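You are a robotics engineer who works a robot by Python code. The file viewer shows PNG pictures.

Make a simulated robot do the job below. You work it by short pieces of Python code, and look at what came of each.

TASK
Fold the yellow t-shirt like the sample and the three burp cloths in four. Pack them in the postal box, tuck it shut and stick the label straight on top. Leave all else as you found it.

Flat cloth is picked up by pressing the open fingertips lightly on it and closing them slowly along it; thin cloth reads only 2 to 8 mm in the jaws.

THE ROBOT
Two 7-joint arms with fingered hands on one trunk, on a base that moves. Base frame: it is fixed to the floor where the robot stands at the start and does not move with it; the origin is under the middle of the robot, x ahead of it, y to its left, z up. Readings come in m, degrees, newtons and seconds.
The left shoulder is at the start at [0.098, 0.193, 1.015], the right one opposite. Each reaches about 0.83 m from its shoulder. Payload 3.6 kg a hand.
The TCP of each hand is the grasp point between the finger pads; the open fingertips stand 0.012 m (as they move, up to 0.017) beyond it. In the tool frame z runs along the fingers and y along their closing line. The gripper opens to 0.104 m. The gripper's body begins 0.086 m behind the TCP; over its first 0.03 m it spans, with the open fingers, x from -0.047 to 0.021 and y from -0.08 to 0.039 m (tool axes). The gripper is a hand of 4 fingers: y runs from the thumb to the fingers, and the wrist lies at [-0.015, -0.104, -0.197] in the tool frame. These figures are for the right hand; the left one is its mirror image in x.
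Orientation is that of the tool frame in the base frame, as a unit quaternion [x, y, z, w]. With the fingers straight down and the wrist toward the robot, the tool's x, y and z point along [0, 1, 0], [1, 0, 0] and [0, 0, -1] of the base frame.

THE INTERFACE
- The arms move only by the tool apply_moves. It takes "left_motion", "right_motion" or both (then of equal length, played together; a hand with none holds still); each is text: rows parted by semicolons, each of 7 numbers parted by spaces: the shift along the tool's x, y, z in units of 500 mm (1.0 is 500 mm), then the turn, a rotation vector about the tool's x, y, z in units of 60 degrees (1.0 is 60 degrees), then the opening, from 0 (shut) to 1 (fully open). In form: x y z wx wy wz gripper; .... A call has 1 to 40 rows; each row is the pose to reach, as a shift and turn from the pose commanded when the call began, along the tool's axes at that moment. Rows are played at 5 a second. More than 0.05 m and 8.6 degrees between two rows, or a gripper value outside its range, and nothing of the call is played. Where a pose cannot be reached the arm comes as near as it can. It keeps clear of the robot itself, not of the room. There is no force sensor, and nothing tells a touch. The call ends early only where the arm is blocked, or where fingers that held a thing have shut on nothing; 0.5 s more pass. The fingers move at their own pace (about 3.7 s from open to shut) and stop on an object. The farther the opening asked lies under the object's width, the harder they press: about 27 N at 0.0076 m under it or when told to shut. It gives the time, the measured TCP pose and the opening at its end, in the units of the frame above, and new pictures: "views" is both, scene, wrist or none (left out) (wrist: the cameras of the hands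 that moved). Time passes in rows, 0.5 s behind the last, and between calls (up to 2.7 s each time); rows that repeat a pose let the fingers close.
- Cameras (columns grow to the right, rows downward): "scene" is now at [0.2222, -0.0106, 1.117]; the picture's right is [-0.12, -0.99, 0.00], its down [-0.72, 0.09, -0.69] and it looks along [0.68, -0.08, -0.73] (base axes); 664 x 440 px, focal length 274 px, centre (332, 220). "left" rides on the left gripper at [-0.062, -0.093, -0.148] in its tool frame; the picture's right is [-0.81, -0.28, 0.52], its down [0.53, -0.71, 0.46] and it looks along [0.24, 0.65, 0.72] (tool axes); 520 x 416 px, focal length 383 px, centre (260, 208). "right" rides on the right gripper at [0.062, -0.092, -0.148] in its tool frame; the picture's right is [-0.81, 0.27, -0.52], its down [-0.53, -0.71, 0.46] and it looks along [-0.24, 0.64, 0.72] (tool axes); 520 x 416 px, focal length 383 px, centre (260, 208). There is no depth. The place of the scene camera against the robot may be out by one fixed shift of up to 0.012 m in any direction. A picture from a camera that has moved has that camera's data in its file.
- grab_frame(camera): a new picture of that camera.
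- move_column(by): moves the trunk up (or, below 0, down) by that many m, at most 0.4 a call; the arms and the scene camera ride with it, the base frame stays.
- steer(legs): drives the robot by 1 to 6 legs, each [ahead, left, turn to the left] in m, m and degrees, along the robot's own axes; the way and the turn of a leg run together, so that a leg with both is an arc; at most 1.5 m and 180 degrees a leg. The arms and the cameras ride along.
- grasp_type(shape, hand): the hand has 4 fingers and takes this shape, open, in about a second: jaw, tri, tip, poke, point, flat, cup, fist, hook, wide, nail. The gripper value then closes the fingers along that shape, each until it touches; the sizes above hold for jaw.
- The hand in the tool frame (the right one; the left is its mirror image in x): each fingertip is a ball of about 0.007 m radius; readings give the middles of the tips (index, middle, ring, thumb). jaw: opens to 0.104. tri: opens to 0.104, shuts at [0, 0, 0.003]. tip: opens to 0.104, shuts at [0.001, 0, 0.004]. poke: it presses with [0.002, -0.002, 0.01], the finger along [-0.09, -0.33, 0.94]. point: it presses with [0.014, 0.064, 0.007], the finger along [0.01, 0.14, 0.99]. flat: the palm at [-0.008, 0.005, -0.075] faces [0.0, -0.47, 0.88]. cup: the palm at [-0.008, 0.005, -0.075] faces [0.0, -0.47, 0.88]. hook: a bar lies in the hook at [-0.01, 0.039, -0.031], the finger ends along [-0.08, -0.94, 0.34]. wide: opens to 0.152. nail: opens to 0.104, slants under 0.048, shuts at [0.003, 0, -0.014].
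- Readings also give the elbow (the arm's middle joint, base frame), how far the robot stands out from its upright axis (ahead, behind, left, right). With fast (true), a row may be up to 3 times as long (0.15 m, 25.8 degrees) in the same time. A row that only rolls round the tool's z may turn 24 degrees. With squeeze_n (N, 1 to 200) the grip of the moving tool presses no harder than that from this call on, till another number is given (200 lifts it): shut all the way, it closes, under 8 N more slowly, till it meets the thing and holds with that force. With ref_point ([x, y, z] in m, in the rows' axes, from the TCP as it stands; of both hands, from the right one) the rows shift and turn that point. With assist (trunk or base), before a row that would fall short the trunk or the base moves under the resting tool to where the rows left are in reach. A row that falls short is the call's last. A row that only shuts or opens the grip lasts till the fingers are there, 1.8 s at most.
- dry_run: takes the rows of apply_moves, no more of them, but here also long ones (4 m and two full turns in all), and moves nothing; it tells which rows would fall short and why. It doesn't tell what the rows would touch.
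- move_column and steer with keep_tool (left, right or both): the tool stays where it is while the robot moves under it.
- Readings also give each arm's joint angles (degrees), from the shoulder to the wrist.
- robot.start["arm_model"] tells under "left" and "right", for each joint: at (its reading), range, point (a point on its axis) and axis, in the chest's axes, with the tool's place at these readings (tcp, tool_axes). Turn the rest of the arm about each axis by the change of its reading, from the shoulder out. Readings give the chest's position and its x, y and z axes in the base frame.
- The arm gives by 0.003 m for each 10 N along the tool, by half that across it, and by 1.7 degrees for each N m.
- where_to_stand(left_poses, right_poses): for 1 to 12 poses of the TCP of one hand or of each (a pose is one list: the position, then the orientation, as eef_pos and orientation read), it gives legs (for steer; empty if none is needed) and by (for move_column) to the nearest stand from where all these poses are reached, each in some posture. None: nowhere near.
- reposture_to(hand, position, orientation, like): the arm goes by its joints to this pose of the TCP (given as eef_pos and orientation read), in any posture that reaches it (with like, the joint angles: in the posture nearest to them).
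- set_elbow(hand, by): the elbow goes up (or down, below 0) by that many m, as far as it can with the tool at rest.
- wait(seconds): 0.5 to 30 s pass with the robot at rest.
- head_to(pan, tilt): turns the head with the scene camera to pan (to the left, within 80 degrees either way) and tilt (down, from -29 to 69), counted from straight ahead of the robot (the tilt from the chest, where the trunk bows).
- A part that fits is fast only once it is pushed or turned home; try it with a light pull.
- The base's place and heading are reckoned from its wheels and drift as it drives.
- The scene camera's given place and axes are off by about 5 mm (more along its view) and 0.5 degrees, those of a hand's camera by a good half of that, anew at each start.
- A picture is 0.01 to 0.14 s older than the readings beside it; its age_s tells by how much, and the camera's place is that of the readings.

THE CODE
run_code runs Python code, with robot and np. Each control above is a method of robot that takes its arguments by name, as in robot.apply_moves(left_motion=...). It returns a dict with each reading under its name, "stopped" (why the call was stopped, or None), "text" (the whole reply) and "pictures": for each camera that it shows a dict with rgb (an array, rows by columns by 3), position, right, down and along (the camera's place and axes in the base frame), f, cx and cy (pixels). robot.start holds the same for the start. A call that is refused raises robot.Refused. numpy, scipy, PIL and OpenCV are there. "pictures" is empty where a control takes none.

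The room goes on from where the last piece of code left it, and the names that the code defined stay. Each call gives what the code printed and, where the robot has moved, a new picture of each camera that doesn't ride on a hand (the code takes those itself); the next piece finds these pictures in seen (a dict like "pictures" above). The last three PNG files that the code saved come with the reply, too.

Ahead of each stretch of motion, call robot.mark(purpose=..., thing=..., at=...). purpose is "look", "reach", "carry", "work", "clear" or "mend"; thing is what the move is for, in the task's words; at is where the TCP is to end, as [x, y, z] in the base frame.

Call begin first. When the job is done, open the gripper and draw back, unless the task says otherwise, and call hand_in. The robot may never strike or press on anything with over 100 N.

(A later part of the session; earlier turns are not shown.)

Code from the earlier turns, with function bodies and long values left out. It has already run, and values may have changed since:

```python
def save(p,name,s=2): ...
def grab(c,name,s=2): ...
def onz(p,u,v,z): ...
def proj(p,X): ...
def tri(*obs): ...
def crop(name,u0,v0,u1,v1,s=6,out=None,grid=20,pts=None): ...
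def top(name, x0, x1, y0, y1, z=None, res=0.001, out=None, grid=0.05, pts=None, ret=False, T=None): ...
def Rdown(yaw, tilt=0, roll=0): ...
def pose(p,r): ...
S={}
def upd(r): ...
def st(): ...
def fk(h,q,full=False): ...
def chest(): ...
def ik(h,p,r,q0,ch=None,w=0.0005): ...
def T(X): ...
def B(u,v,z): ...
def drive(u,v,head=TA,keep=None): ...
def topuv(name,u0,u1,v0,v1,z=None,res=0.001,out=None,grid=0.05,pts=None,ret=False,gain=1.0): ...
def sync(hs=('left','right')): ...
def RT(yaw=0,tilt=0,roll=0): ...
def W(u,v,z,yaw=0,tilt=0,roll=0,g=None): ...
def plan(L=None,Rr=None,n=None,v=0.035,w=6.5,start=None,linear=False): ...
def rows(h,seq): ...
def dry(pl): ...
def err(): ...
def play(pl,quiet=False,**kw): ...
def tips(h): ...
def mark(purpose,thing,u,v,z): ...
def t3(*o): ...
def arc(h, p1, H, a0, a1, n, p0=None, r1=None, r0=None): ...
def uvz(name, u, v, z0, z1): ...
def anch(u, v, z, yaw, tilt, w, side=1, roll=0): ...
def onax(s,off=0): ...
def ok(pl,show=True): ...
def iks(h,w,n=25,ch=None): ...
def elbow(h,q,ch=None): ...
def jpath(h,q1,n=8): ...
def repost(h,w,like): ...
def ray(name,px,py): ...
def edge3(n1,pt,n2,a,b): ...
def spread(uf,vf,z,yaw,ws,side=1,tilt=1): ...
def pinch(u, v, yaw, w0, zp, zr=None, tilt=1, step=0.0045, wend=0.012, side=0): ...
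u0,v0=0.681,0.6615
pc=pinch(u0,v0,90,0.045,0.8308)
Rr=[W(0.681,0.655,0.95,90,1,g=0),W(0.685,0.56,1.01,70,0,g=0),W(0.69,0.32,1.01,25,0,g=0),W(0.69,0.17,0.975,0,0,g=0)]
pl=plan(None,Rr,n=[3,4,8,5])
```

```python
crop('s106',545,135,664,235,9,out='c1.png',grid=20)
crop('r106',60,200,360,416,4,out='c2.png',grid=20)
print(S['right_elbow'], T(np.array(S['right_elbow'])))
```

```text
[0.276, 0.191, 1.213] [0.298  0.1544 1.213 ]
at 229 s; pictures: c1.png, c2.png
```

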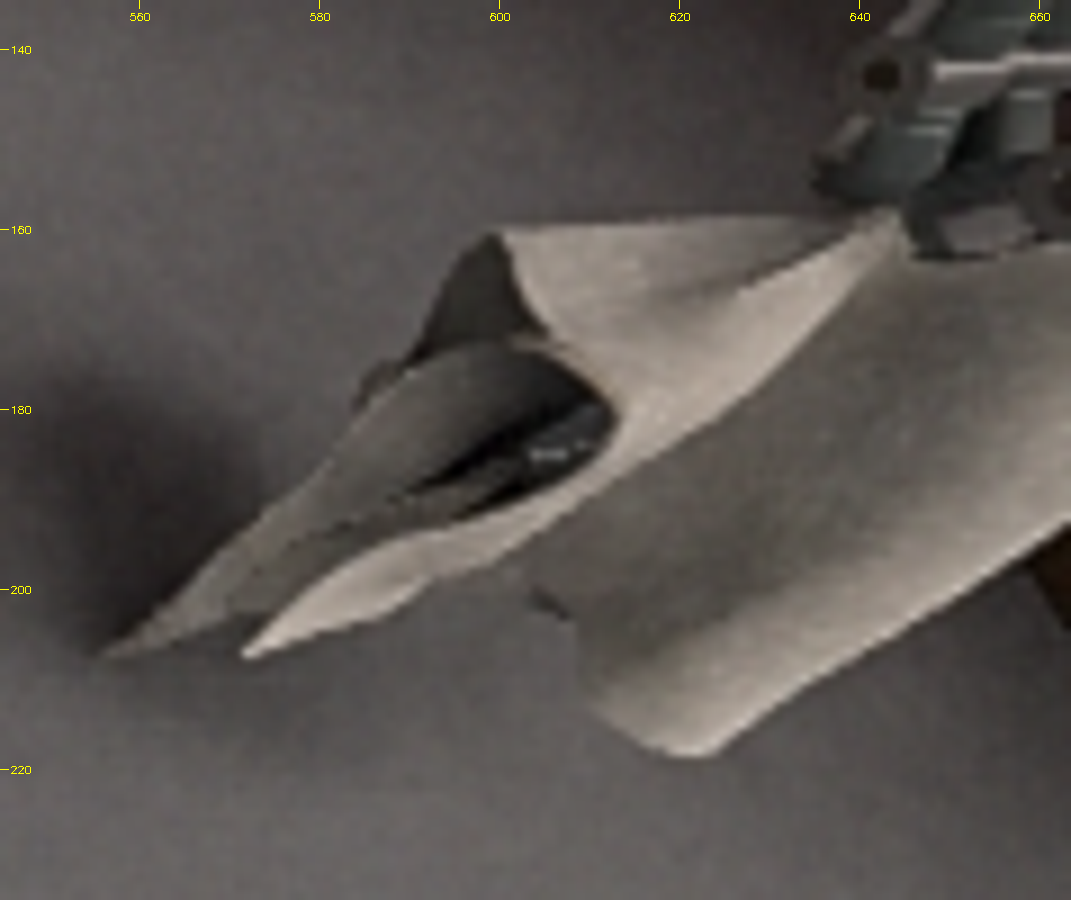

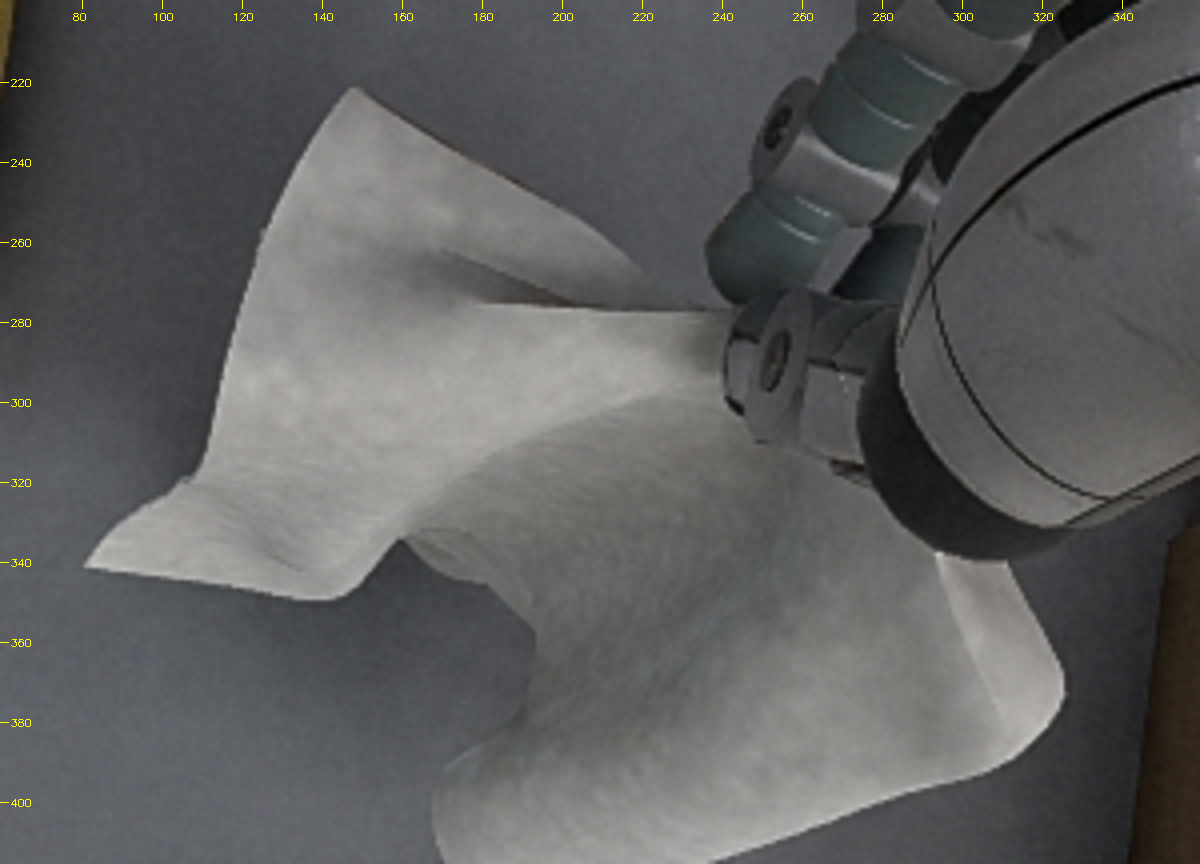

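```python
Rr=[W(0.703,0.172,0.95,6,0,g=0),W(0.74,0.18,0.905,10,-8,g=0),W(0.79,0.19,0.864,12,-18,g=0),W(0.835,0.20,0.843,12,-25,g=0)]
pl=plan(None,Rr,n=[2,3,3,3])
print(ok(pl))
mark('work','white burp cloth',0.835,0.20,0.843)
play(pl)
grab('scene','s107',2); grab('right','r107',2)
print(tips('right'))
```

```text
True
["right joints allow a turn about the tool's z of: [80.0, 0.0]"]
rows 11 clock 232.2
left at [0.6796 0.8504 0.9296] off mm [-0.4  0.4 -0.4] deg 0.2 w 0.0532 jaw q [72.9, 66.4, -65.4, 138.0, 34.6, -76.8, 68.4]
right at [0.835  0.2002 0.843 ] off mm [0.  0.2 0. ] deg 0.24 w 0.0029 jaw q [98.8, 37.1, -95.4, 18.7, 107.1, -63.7, -33.7]
[[0.8377 0.2086 0.8369]
 [0.8429 0.1913 0.8372]
 [0.8434 0.1739 0.8418]
 [0.8311 0.1999 0.8441]]
at 232 s; pictures: scene, s107.png, r107.png
```

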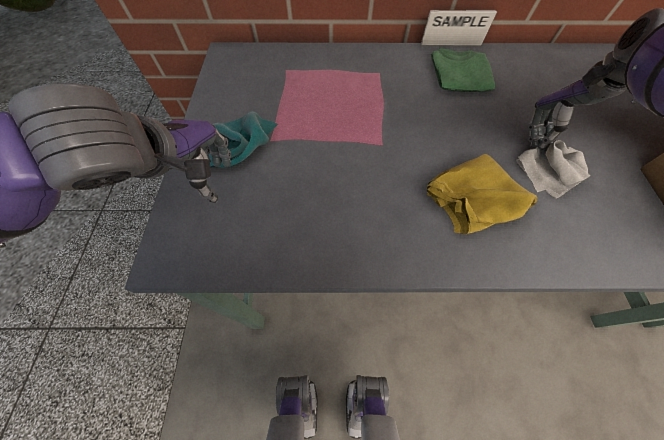

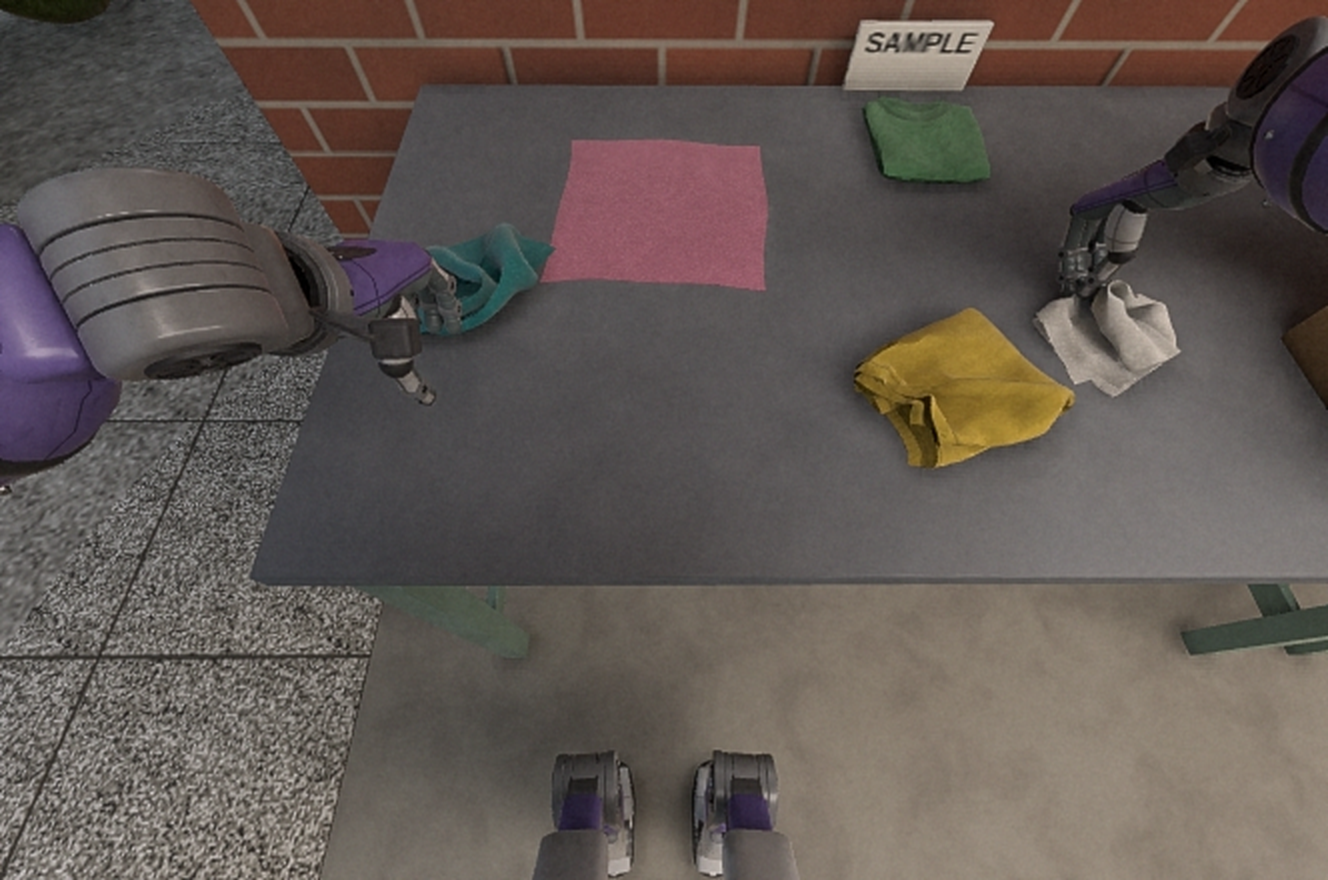

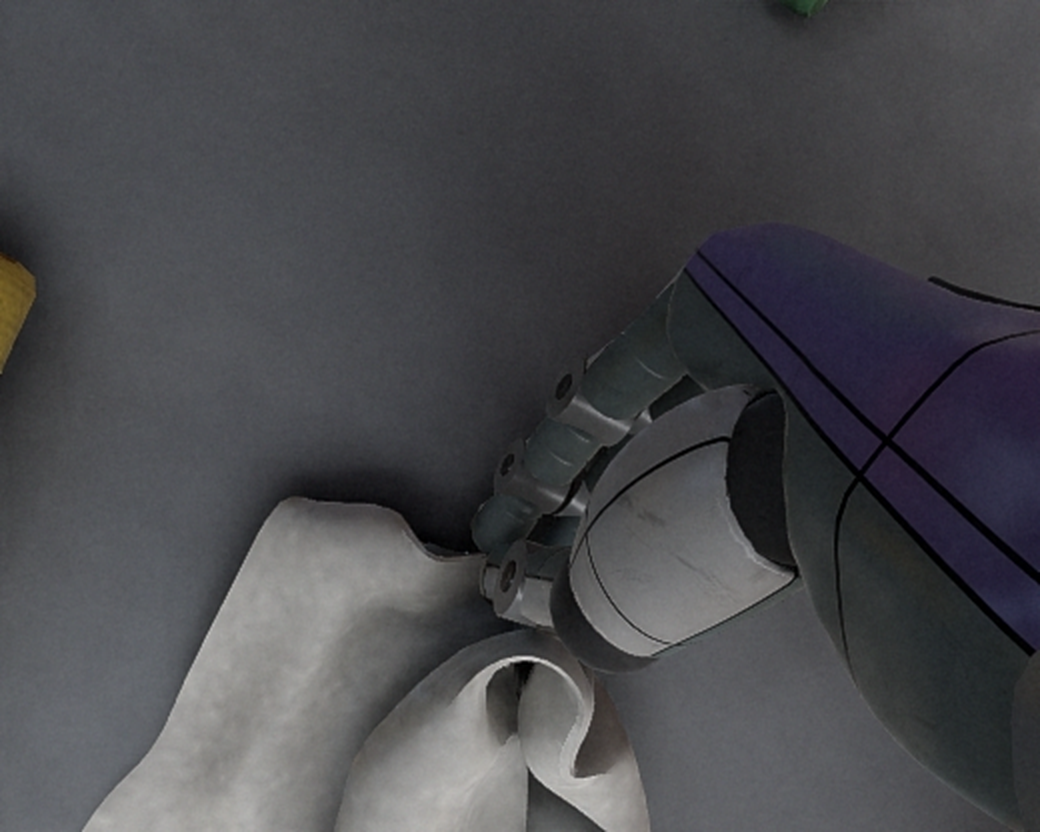

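```python
Rr=[W(0.842,0.2015,0.845,12,-25,g=0.015),W(0.846,0.202,0.86,12,-22,g=0.03),W(0.80,0.17,0.95,5,0,g=0.04)]
pl=plan(None,Rr,n=[2,2,4])
print(ok(pl))
mark('clear','white burp cloth',0.80,0.17,0.95)
play(pl)
grab('scene','s108',0); grab('right','r108',2)
crop('s108',500,120,610,210,10,out='c1.png',grid=20)
topuv('s108',0.65,0.9,0.05,0.35,z=0.835,res=0.0004,out='c2.png')
```

```text
right hand would fall short: row 2 (row 2: the arm is stretched; short by 0.005 m and 0.0 degrees; another posture of the arm reaches the last pose; with assist the robot looks for a place from which the rows are in reach)
False
['right hand out of reach, approached as far as the arm can: row 2 (row 2: the arm is stretched; short by 0.005 m and 0.0 degrees)', "right joints allow a turn about the tool's z of: [0.0, 0.0]"]
rows 8 clock 233.0
left at [0.6794 0.85   0.9298] off mm [-0.6 -0.  -0.2] deg 0.12 w 0.0532 jaw q [72.9, 66.4, -65.5, 138.0, 34.6, -76.7, 68.4]
right at [0.8368 0.2012 0.8433] off mm [  36.8   31.2 -106.7] deg 25.82 w 0.0137 jaw q [99.4, 34.1, -101.6, 13.2, 114.3, -64.0, -36.8]
at 233 s; pictures: scene, r108.png, c1.png, c2.png
```

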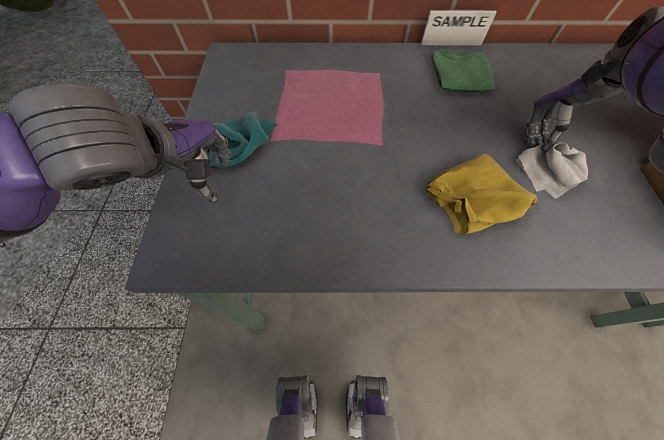

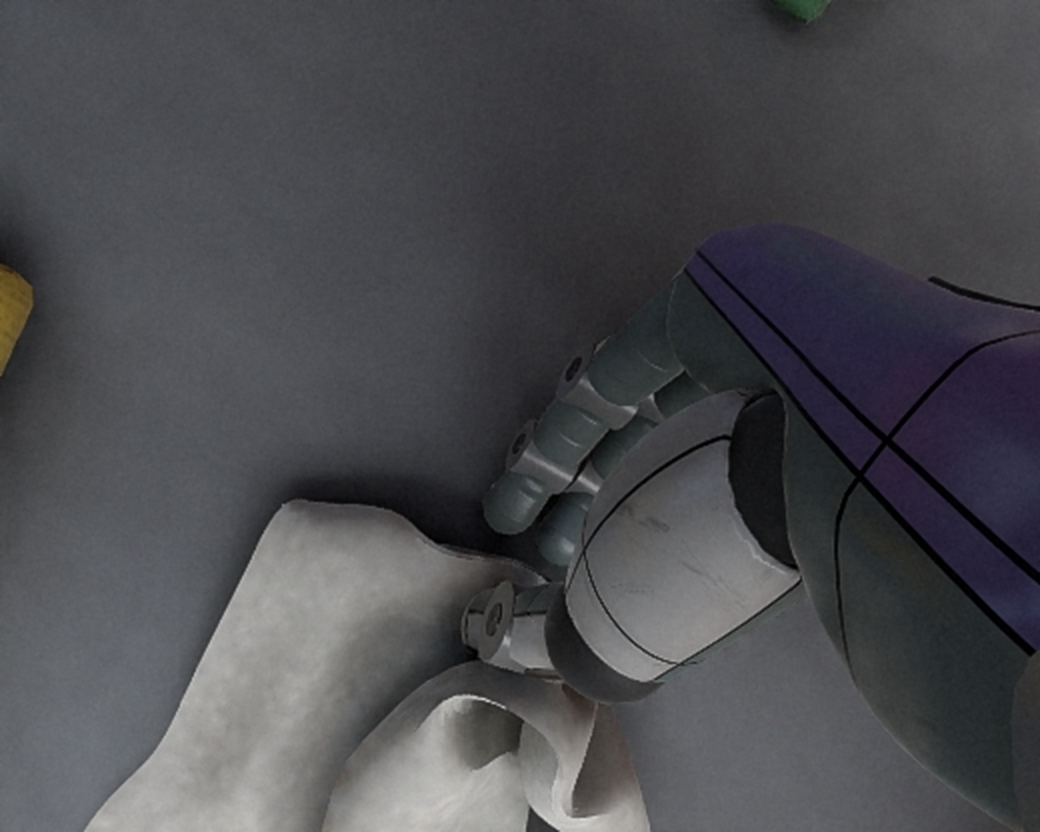

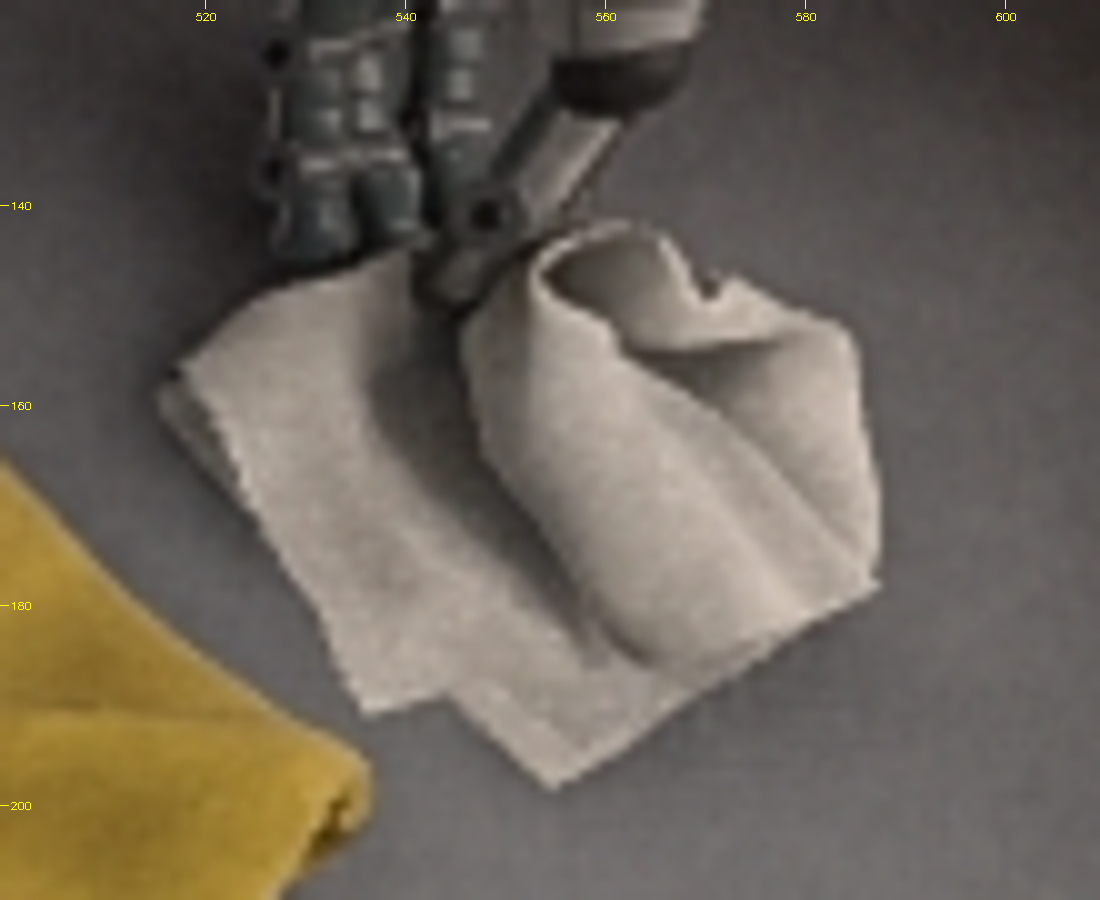

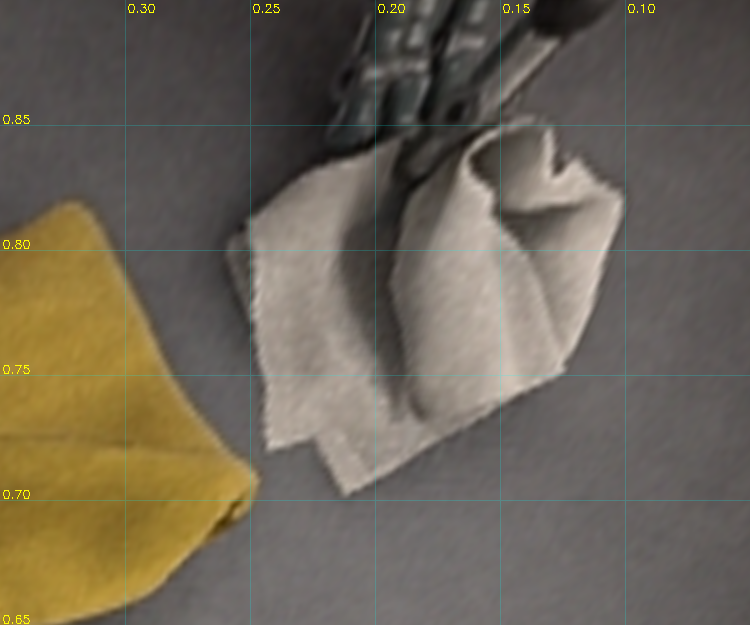

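```python
sync(['right'])
def go(pl,**kw):
    if ok(pl): play(pl,**kw)
    else: print('NOT PLAYED')
Rr=[W(0.836,0.202,0.862,12,-20,g=0.025),W(0.79,0.15,0.95,5,0,g=0.04)]
pl=plan(None,Rr,n=[2,5])
mark('clear','white burp cloth',0.79,0.15,0.95)
go(pl)
grab('scene','s109',0); grab('right','r109',2)
crop('s109',500,120,610,210,10,out='c1.png',grid=20)
```

```text
["right joints allow a turn about the tool's z of: [140.0, -50.0]"]
rows 7 clock 235.0
left at [0.6799 0.8504 0.9294] off mm [-0.1  0.4 -0.6] deg 0.2 w 0.0532 jaw q [72.9, 66.4, -65.5, 138.0, 34.6, -76.7, 68.4]
right at [0.7904 0.1512 0.9497] off mm [ 0.4  1.2 -0.3] deg 0.17 w 0.0389 jaw q [112.0, 78.7, -100.2, 76.8, 99.2, -41.3, -10.9]
at 235 s; pictures: scene, r109.png, c1.png
```

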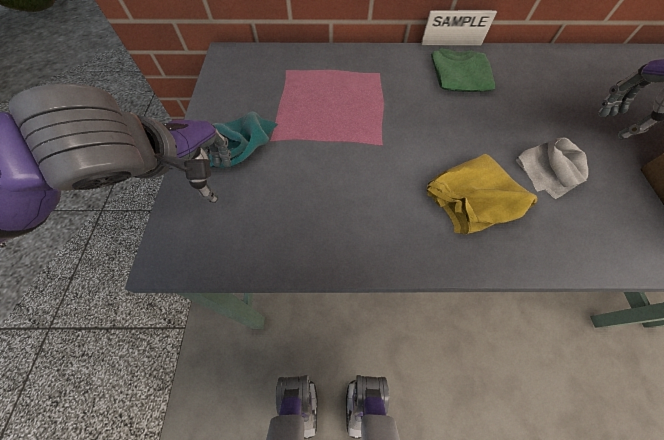

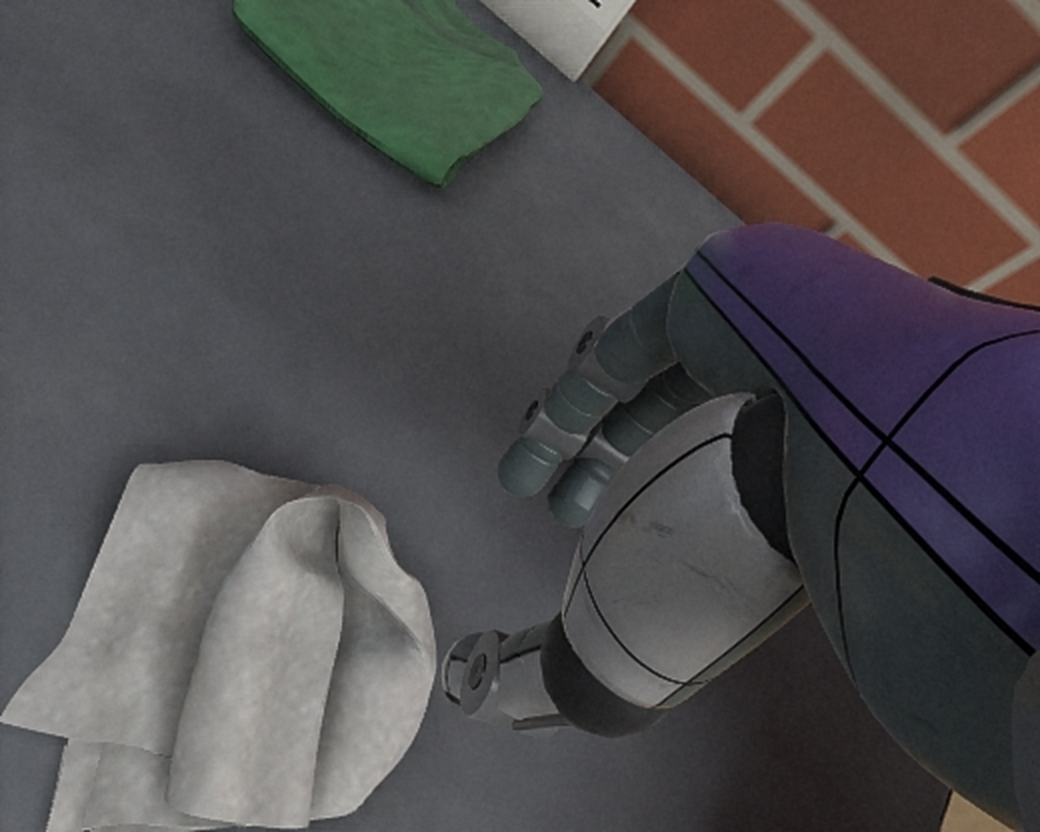

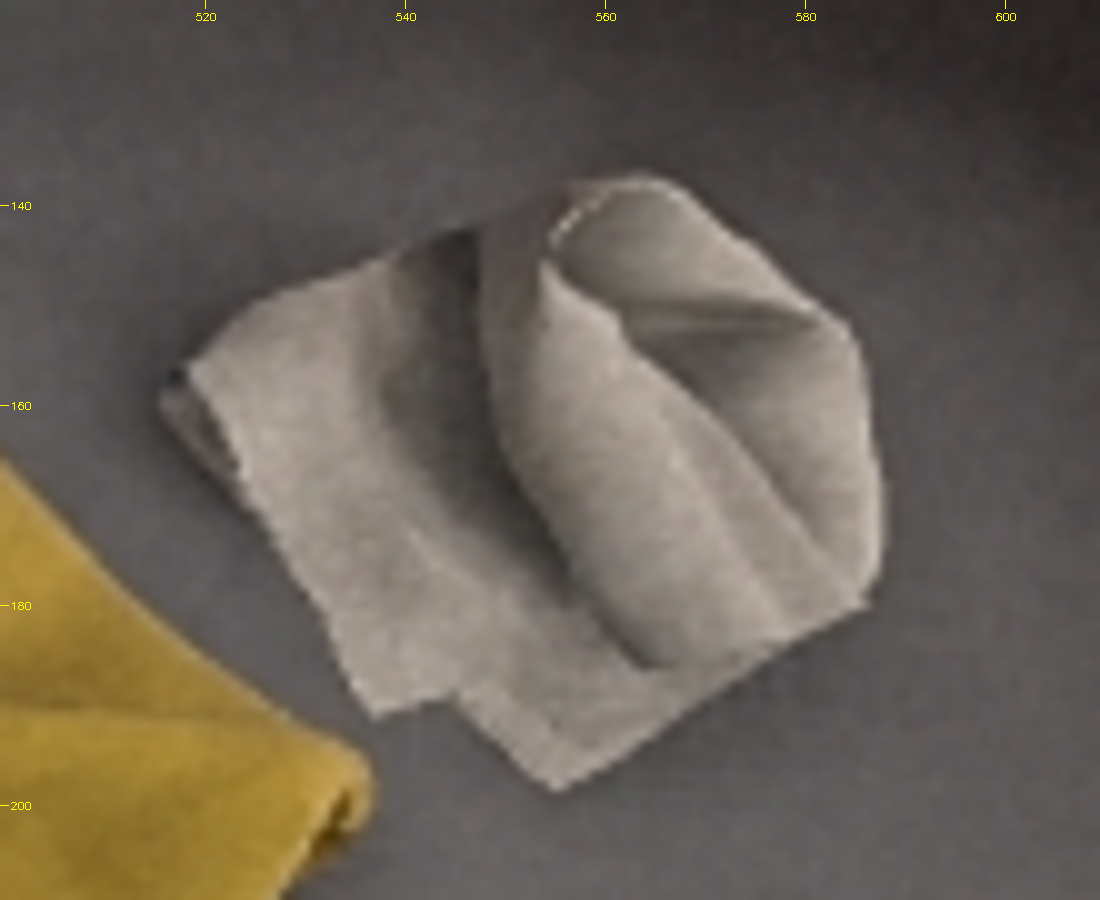

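```python
for nm,a,b in [('A',(536.5,190.5),(1,359)),('B',(518.5,155.5),(67,233)),('C',(561,137.5),(165,246)),('D',(578,183),(155,413)),('E',(586.5,179.5),(180,403)),('F',(563,186),(86,402)),('G',(561.5,152),(171,293)),('H',(584,152.5),(215,325)),('N',(545,189),(33,369))]:
    print(nm,t3(('s109',)+a,('r109',)+b))
topuv('r109',0.68,0.88,0.08,0.30,z=0.836,res=0.00025,out='c1.png',grid=0.02)
```

```text
A (array([0.7308, 0.2297, 0.8211]), [0.0012, 0.0012])
B (array([0.8111, 0.2501, 0.8355]), [0.0027, 0.0027])
C (array([0.8154, 0.1934, 0.8861]), [0.0014, 0.0014])
D (array([0.7483, 0.134 , 0.8215]), [0.0027, 0.0027])
E (array([0.7559, 0.1217, 0.8283]), [0.0013, 0.0013])
F (array([0.7342, 0.1771, 0.8296]), [0.0036, 0.0036])
G (array([0.8077, 0.1699, 0.852 ]), [0.0014, 0.0014])
H (array([0.8   , 0.134 , 0.8614]), [0.0005, 0.0005])
N (array([0.734 , 0.2118, 0.8224]), [0.0009, 0.0009])
at 235 s; pictures: c1.png
```

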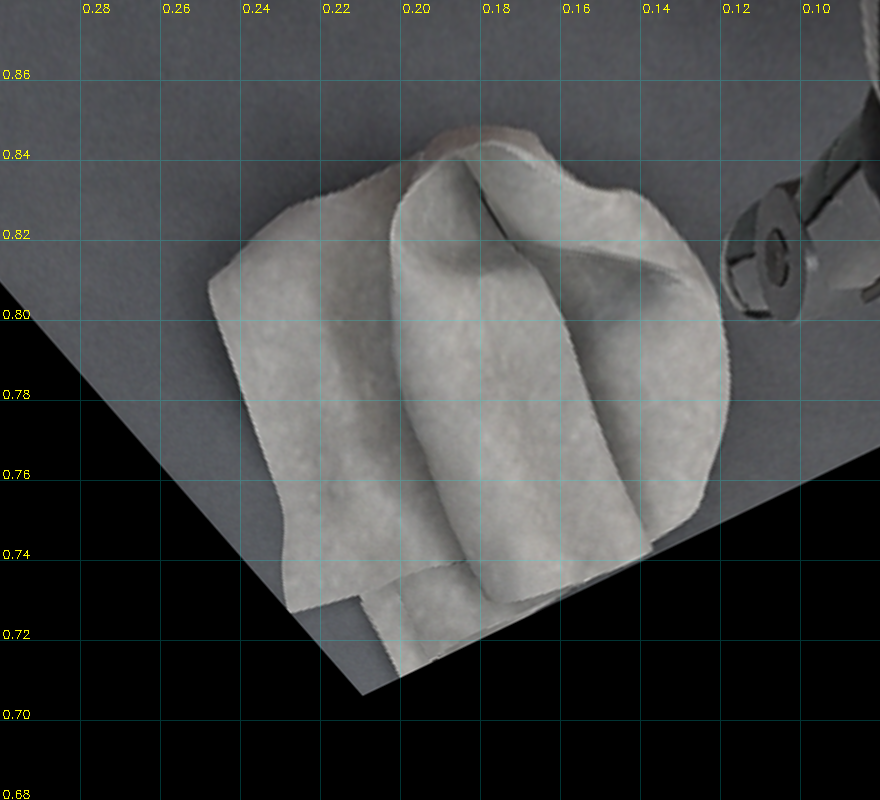

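```python
yw=-75; tu,tv=0.787,0.231
Rr=[W(0.785,0.19,0.93,-40,2,g=0.02),anch(tu,tv,0.875,yw,3,0.008,-1),anch(tu,tv,0.845,yw,3,0.008,-1),anch(tu,tv,0.8348,yw,3,0.010,-1)]
ws=np.linspace(0.018,0.102,11)
Rr+=[anch(tu,tv,0.8348,yw,3-1.2*(w/0.1),w,-1) for w in ws]+[anch(tu,tv,0.8348,yw,1.8,0.102,-1)]
pl=plan(None,Rr,n=[7,6,2,2]+[1]*12)
mark('mend','white burp cloth',0.80,0.175,0.836)
go(pl)
grab('scene','s110',0); grab('right','r110',2)
crop('s110',500,100,630,210,9,out='c1.png',grid=20)
print(tips('right'))
```

```text
["right joints allow a turn about the tool's z of: [50.0, -60.0]"]
rows 29 clock 241.2
left at [0.6794 0.8503 0.9297] off mm [-0.6  0.3 -0.3] deg 0.12 w 0.0532 jaw q [72.9, 66.4, -65.5, 138.0, 34.6, -76.7, 68.4]
right at [0.8022 0.1752 0.8369] off mm [0.1 0.6 0.3] deg 0.35 w 0.0973 jaw q [99.8, 56.6, -103.4, 74.5, 47.8, -71.8, 110.1]
[[0.8229 0.1226 0.8351]
 [0.8067 0.1159 0.8346]
 [0.7906 0.1101 0.8374]
 [0.7872 0.2313 0.8336]]
at 241 s; pictures: scene, r110.png, c1.png
```

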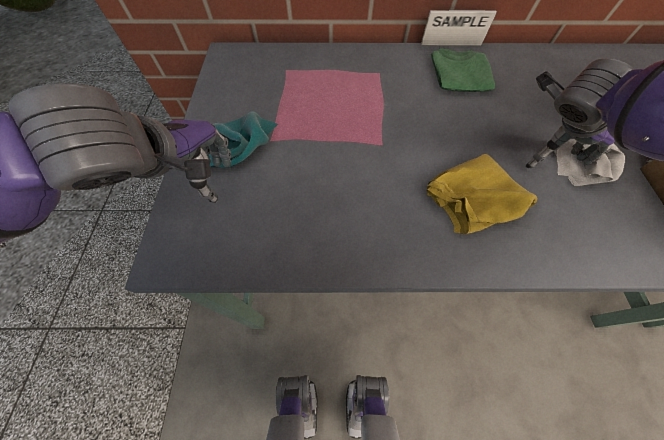

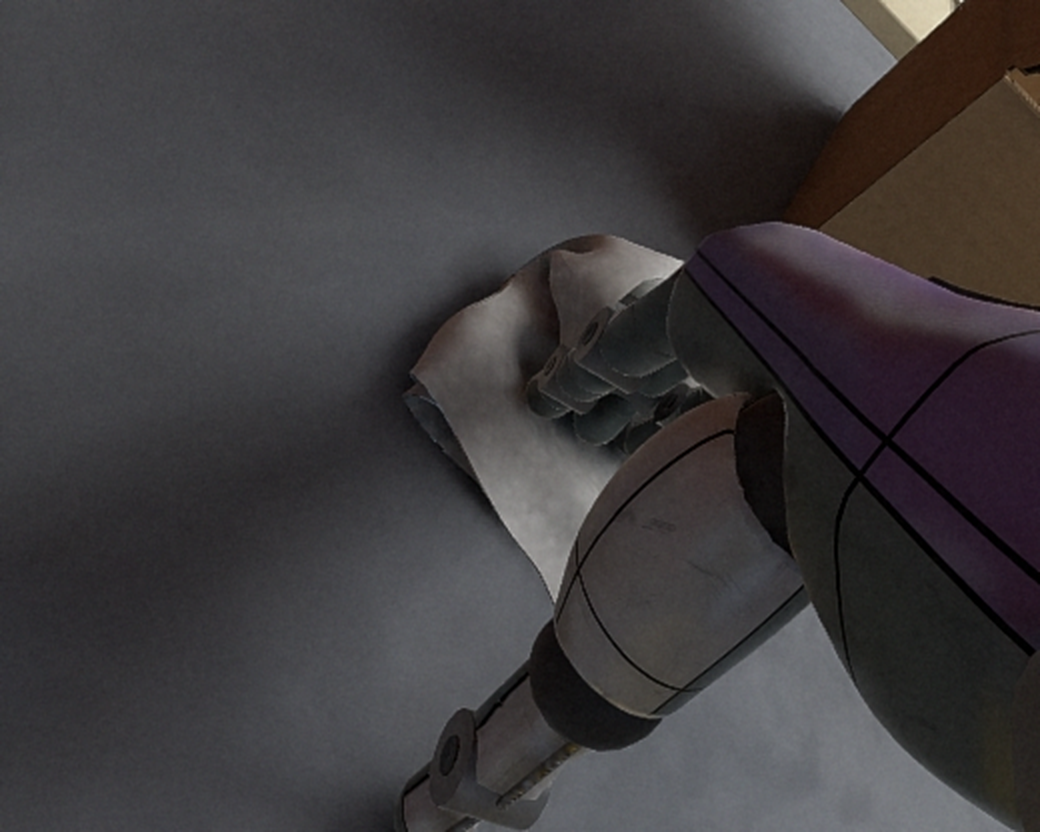

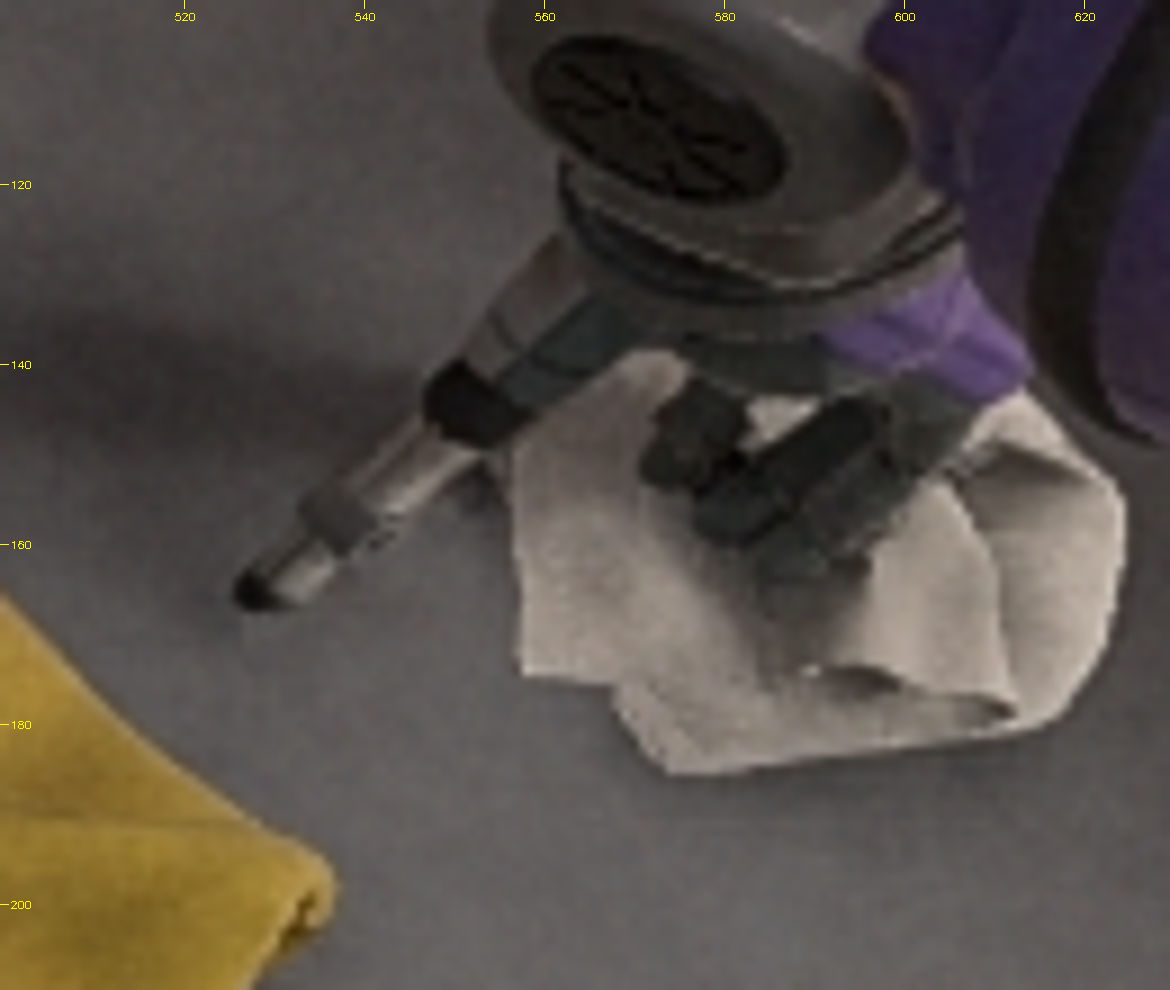

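```python
topuv('s110',0.68,0.90,0.0,0.28,z=0.828,res=0.0003,out='c1.png',grid=0.02)
topuv('r110',0.68,0.90,0.0,0.28,z=0.830,res=0.0003,out='c2.png',grid=0.02,gain=1.5)
```

```text
at 241 s; pictures: c1.png, c2.png
```

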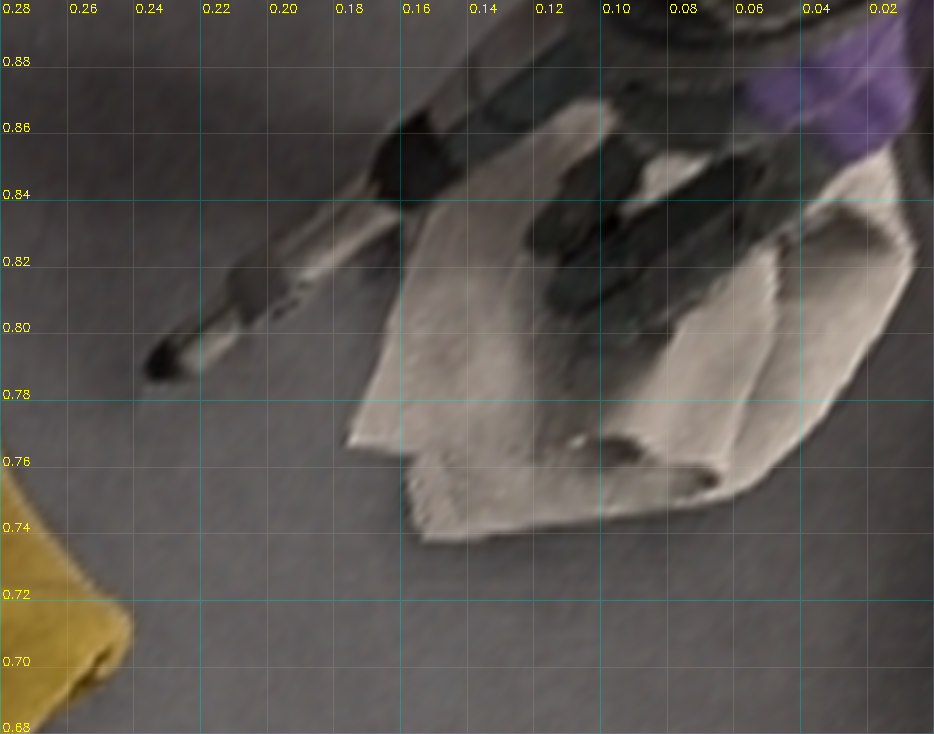

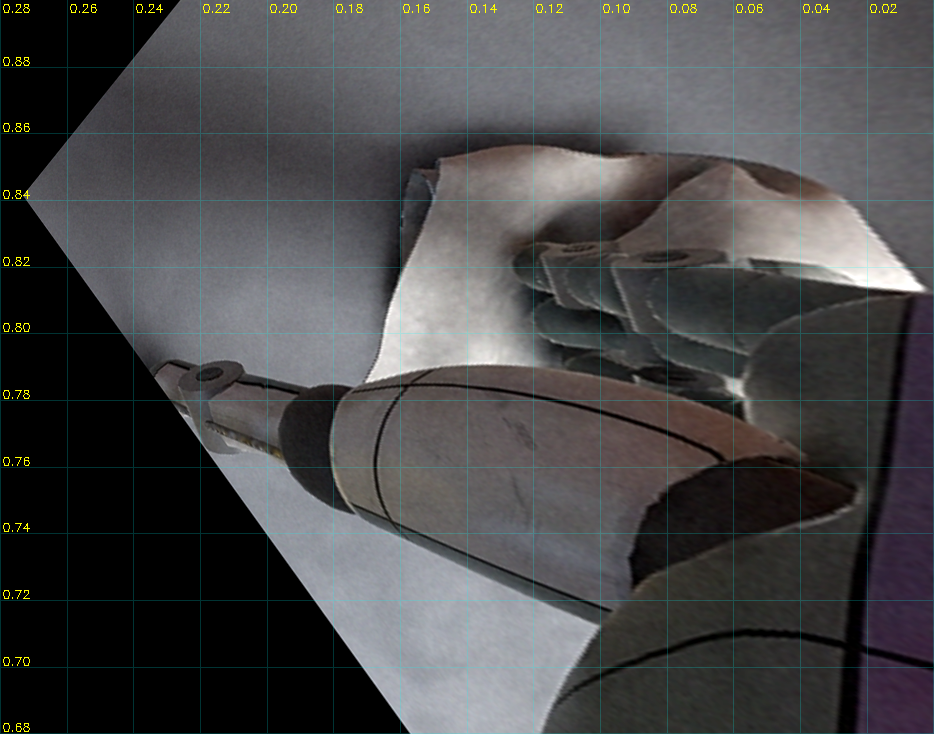

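```python
Rr=[anch(0.8167,0.121,0.8328,-75,-4,0.09,1),anch(0.79,0.135,0.8328,-75,-7,0.07,1),anch(0.72,0.16,0.8328,-72,-9,0.04,1),anch(0.655,0.175,0.8328,-68,-10,0.014,1),anch(0.655,0.175,0.842,-68,-3,0.012,1)]
pl=plan(None,Rr,n=[2,3,4,5,1])
mark('mend','white burp cloth',0.65,0.188,0.836)
go(pl)
grab('scene','s111',0); grab('right','r111',2)
topuv('s111',0.53,0.78,0.03,0.31,z=0.828,res=0.0003,out='c1.png',grid=0.02)
topuv('r111',0.53,0.78,0.03,0.31,z=0.830,res=0.0003,out='c2.png',grid=0.02,gain=1.3)
print(tips('right'))
```

```text
["right joints allow a turn about the tool's z of: [90.0, -60.0]"]
rows 15 clock 244.7
left at [0.6794 0.8503 0.9298] off mm [-0.6  0.3 -0.2] deg 0.12 w 0.0532 jaw q [73.1, 66.4, -65.3, 138.1, 34.8, -76.9, 68.4]
right at [0.6499 0.1869 0.8431] off mm [-0.1 -0.4  0.4] deg 0.3 w 0.0154 jaw q [96.1, 84.0, -103.6, 112.1, 39.6, -72.3, 114.1]
[[0.6597 0.1775 0.839 ]
 [0.6446 0.1704 0.8381]
 [0.6292 0.1654 0.8426]
 [0.6444 0.1998 0.84  ]]
at 245 s; pictures: scene, r111.png, c1.png, c2.png
```

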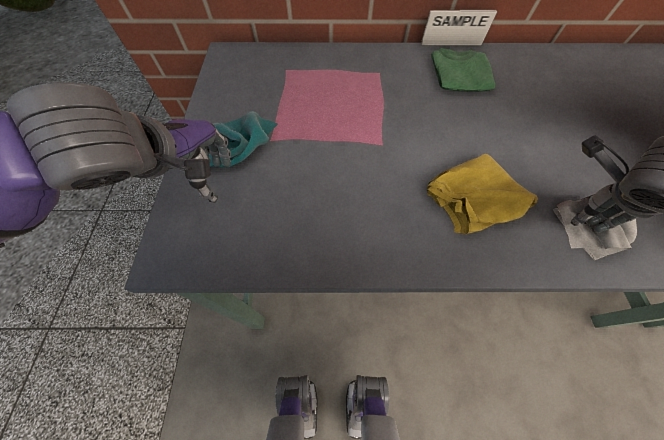

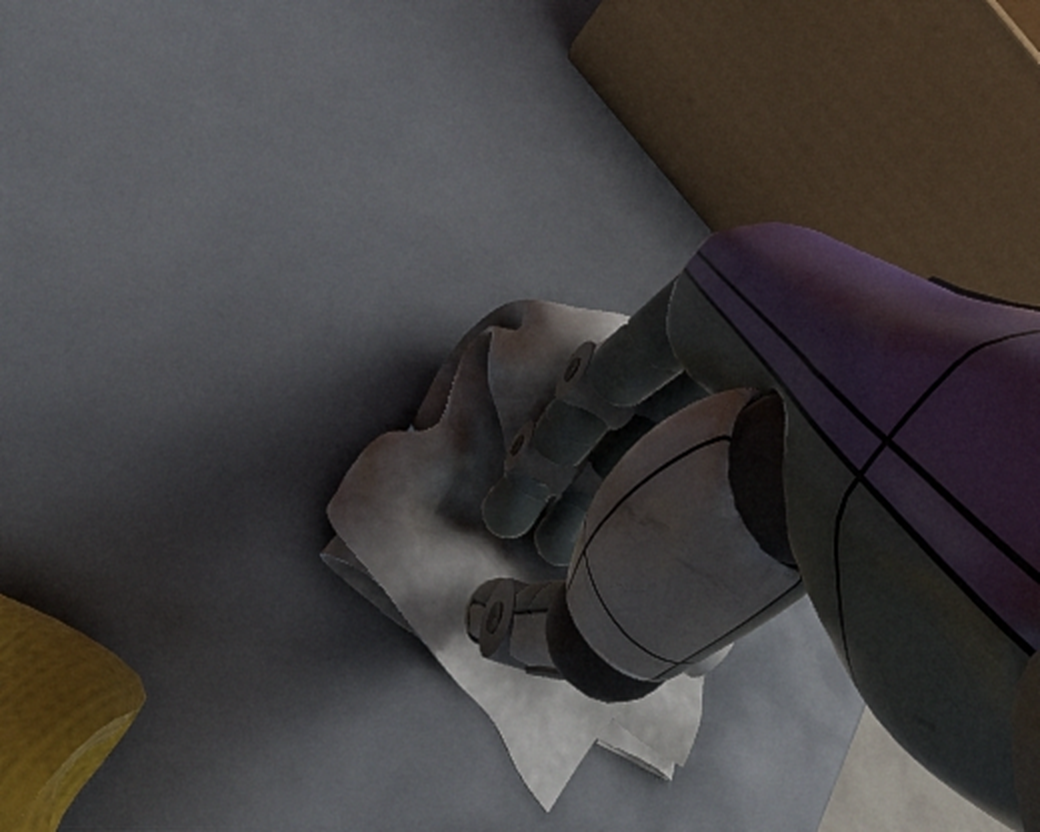

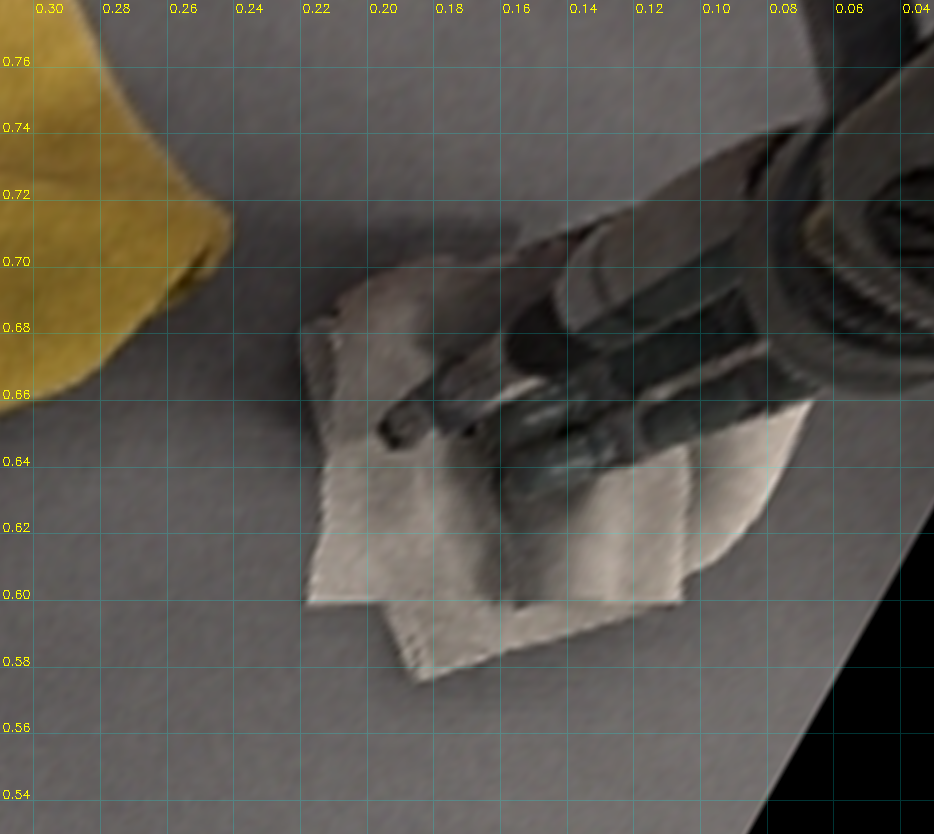

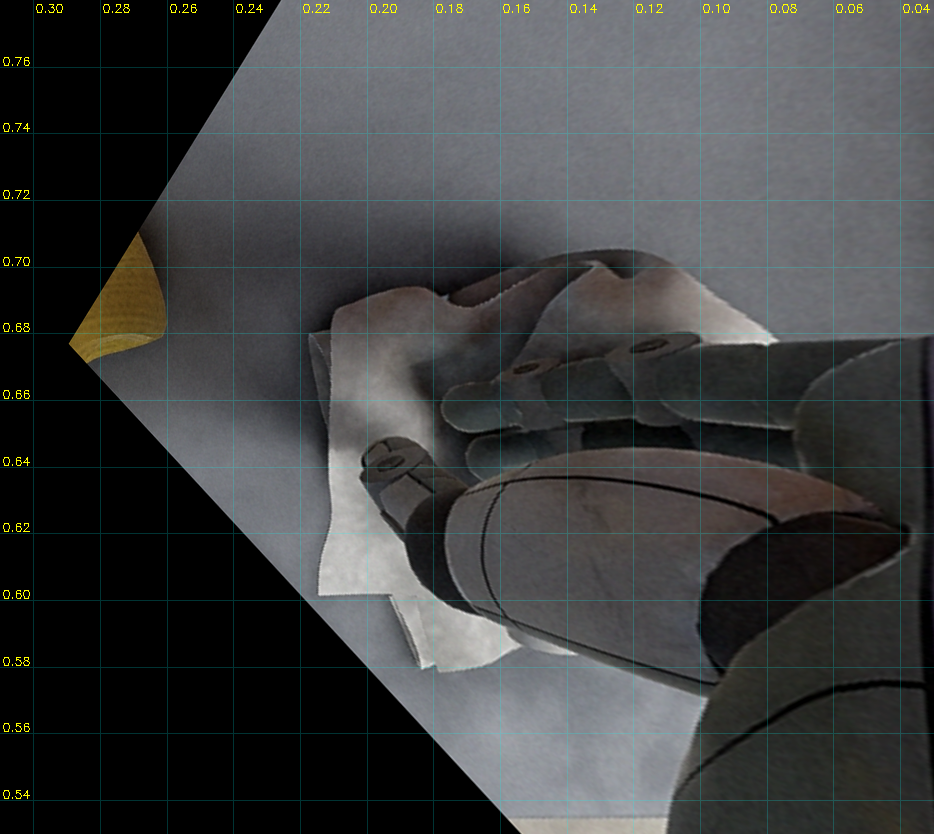

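```python
yw=-80; tu,tv=0.652,0.195
def tl(w,dz=0.0065,mx=11): return min(mx,np.degrees(np.arcsin(dz/(w+0.015))))
ws=np.linspace(0.02,0.102,11)
Rr=[anch(tu,tv,0.838,yw,8,0.012,-1),anch(tu,tv,0.8312,yw,11,0.012,-1),anch(tu,tv,0.8312,yw,11,0.012,-1)]
Rr+=[anch(tu,tv,0.8312,yw,tl(w),w,-1) for w in ws]+[anch(tu,tv,0.8312,yw,tl(0.102),0.102,-1)]
pl=plan(None,Rr,n=[2,1,1]+[1]*12)
mark('mend','white burp cloth',0.662,0.138,0.835)
go(pl)
grab('scene','s112',0); grab('right','r112',2)
topuv('s112',0.53,0.78,0.0,0.28,z=0.828,res=0.0003,out='c1.png',grid=0.02)
topuv('r112',0.53,0.78,0.0,0.28,z=0.830,res=0.0003,out='c2.png',grid=0.02,gain=1.3)
print(tips('right'))
```

```text
["right joints allow a turn about the tool's z of: [90.0, -70.0]"]
rows 16 clock 248.4
left at [0.6794 0.8503 0.9298] off mm [-0.6  0.3 -0.2] deg 0.12 w 0.0532 jaw q [72.9, 66.4, -65.4, 138.1, 34.6, -76.8, 68.4]
right at [0.6622 0.1381 0.8345] off mm [0.1 0.4 0.1] deg 0.28 w 0.0958 jaw q [96.9, 79.2, -106.2, 102.3, 38.7, -76.1, 122.8]
[[0.679  0.0804 0.8357]
 [0.661  0.0782 0.8341]
 [0.6446 0.0758 0.837 ]
 [0.6523 0.1958 0.8292]]
at 248 s; pictures: scene, r112.png, c1.png, c2.png
```

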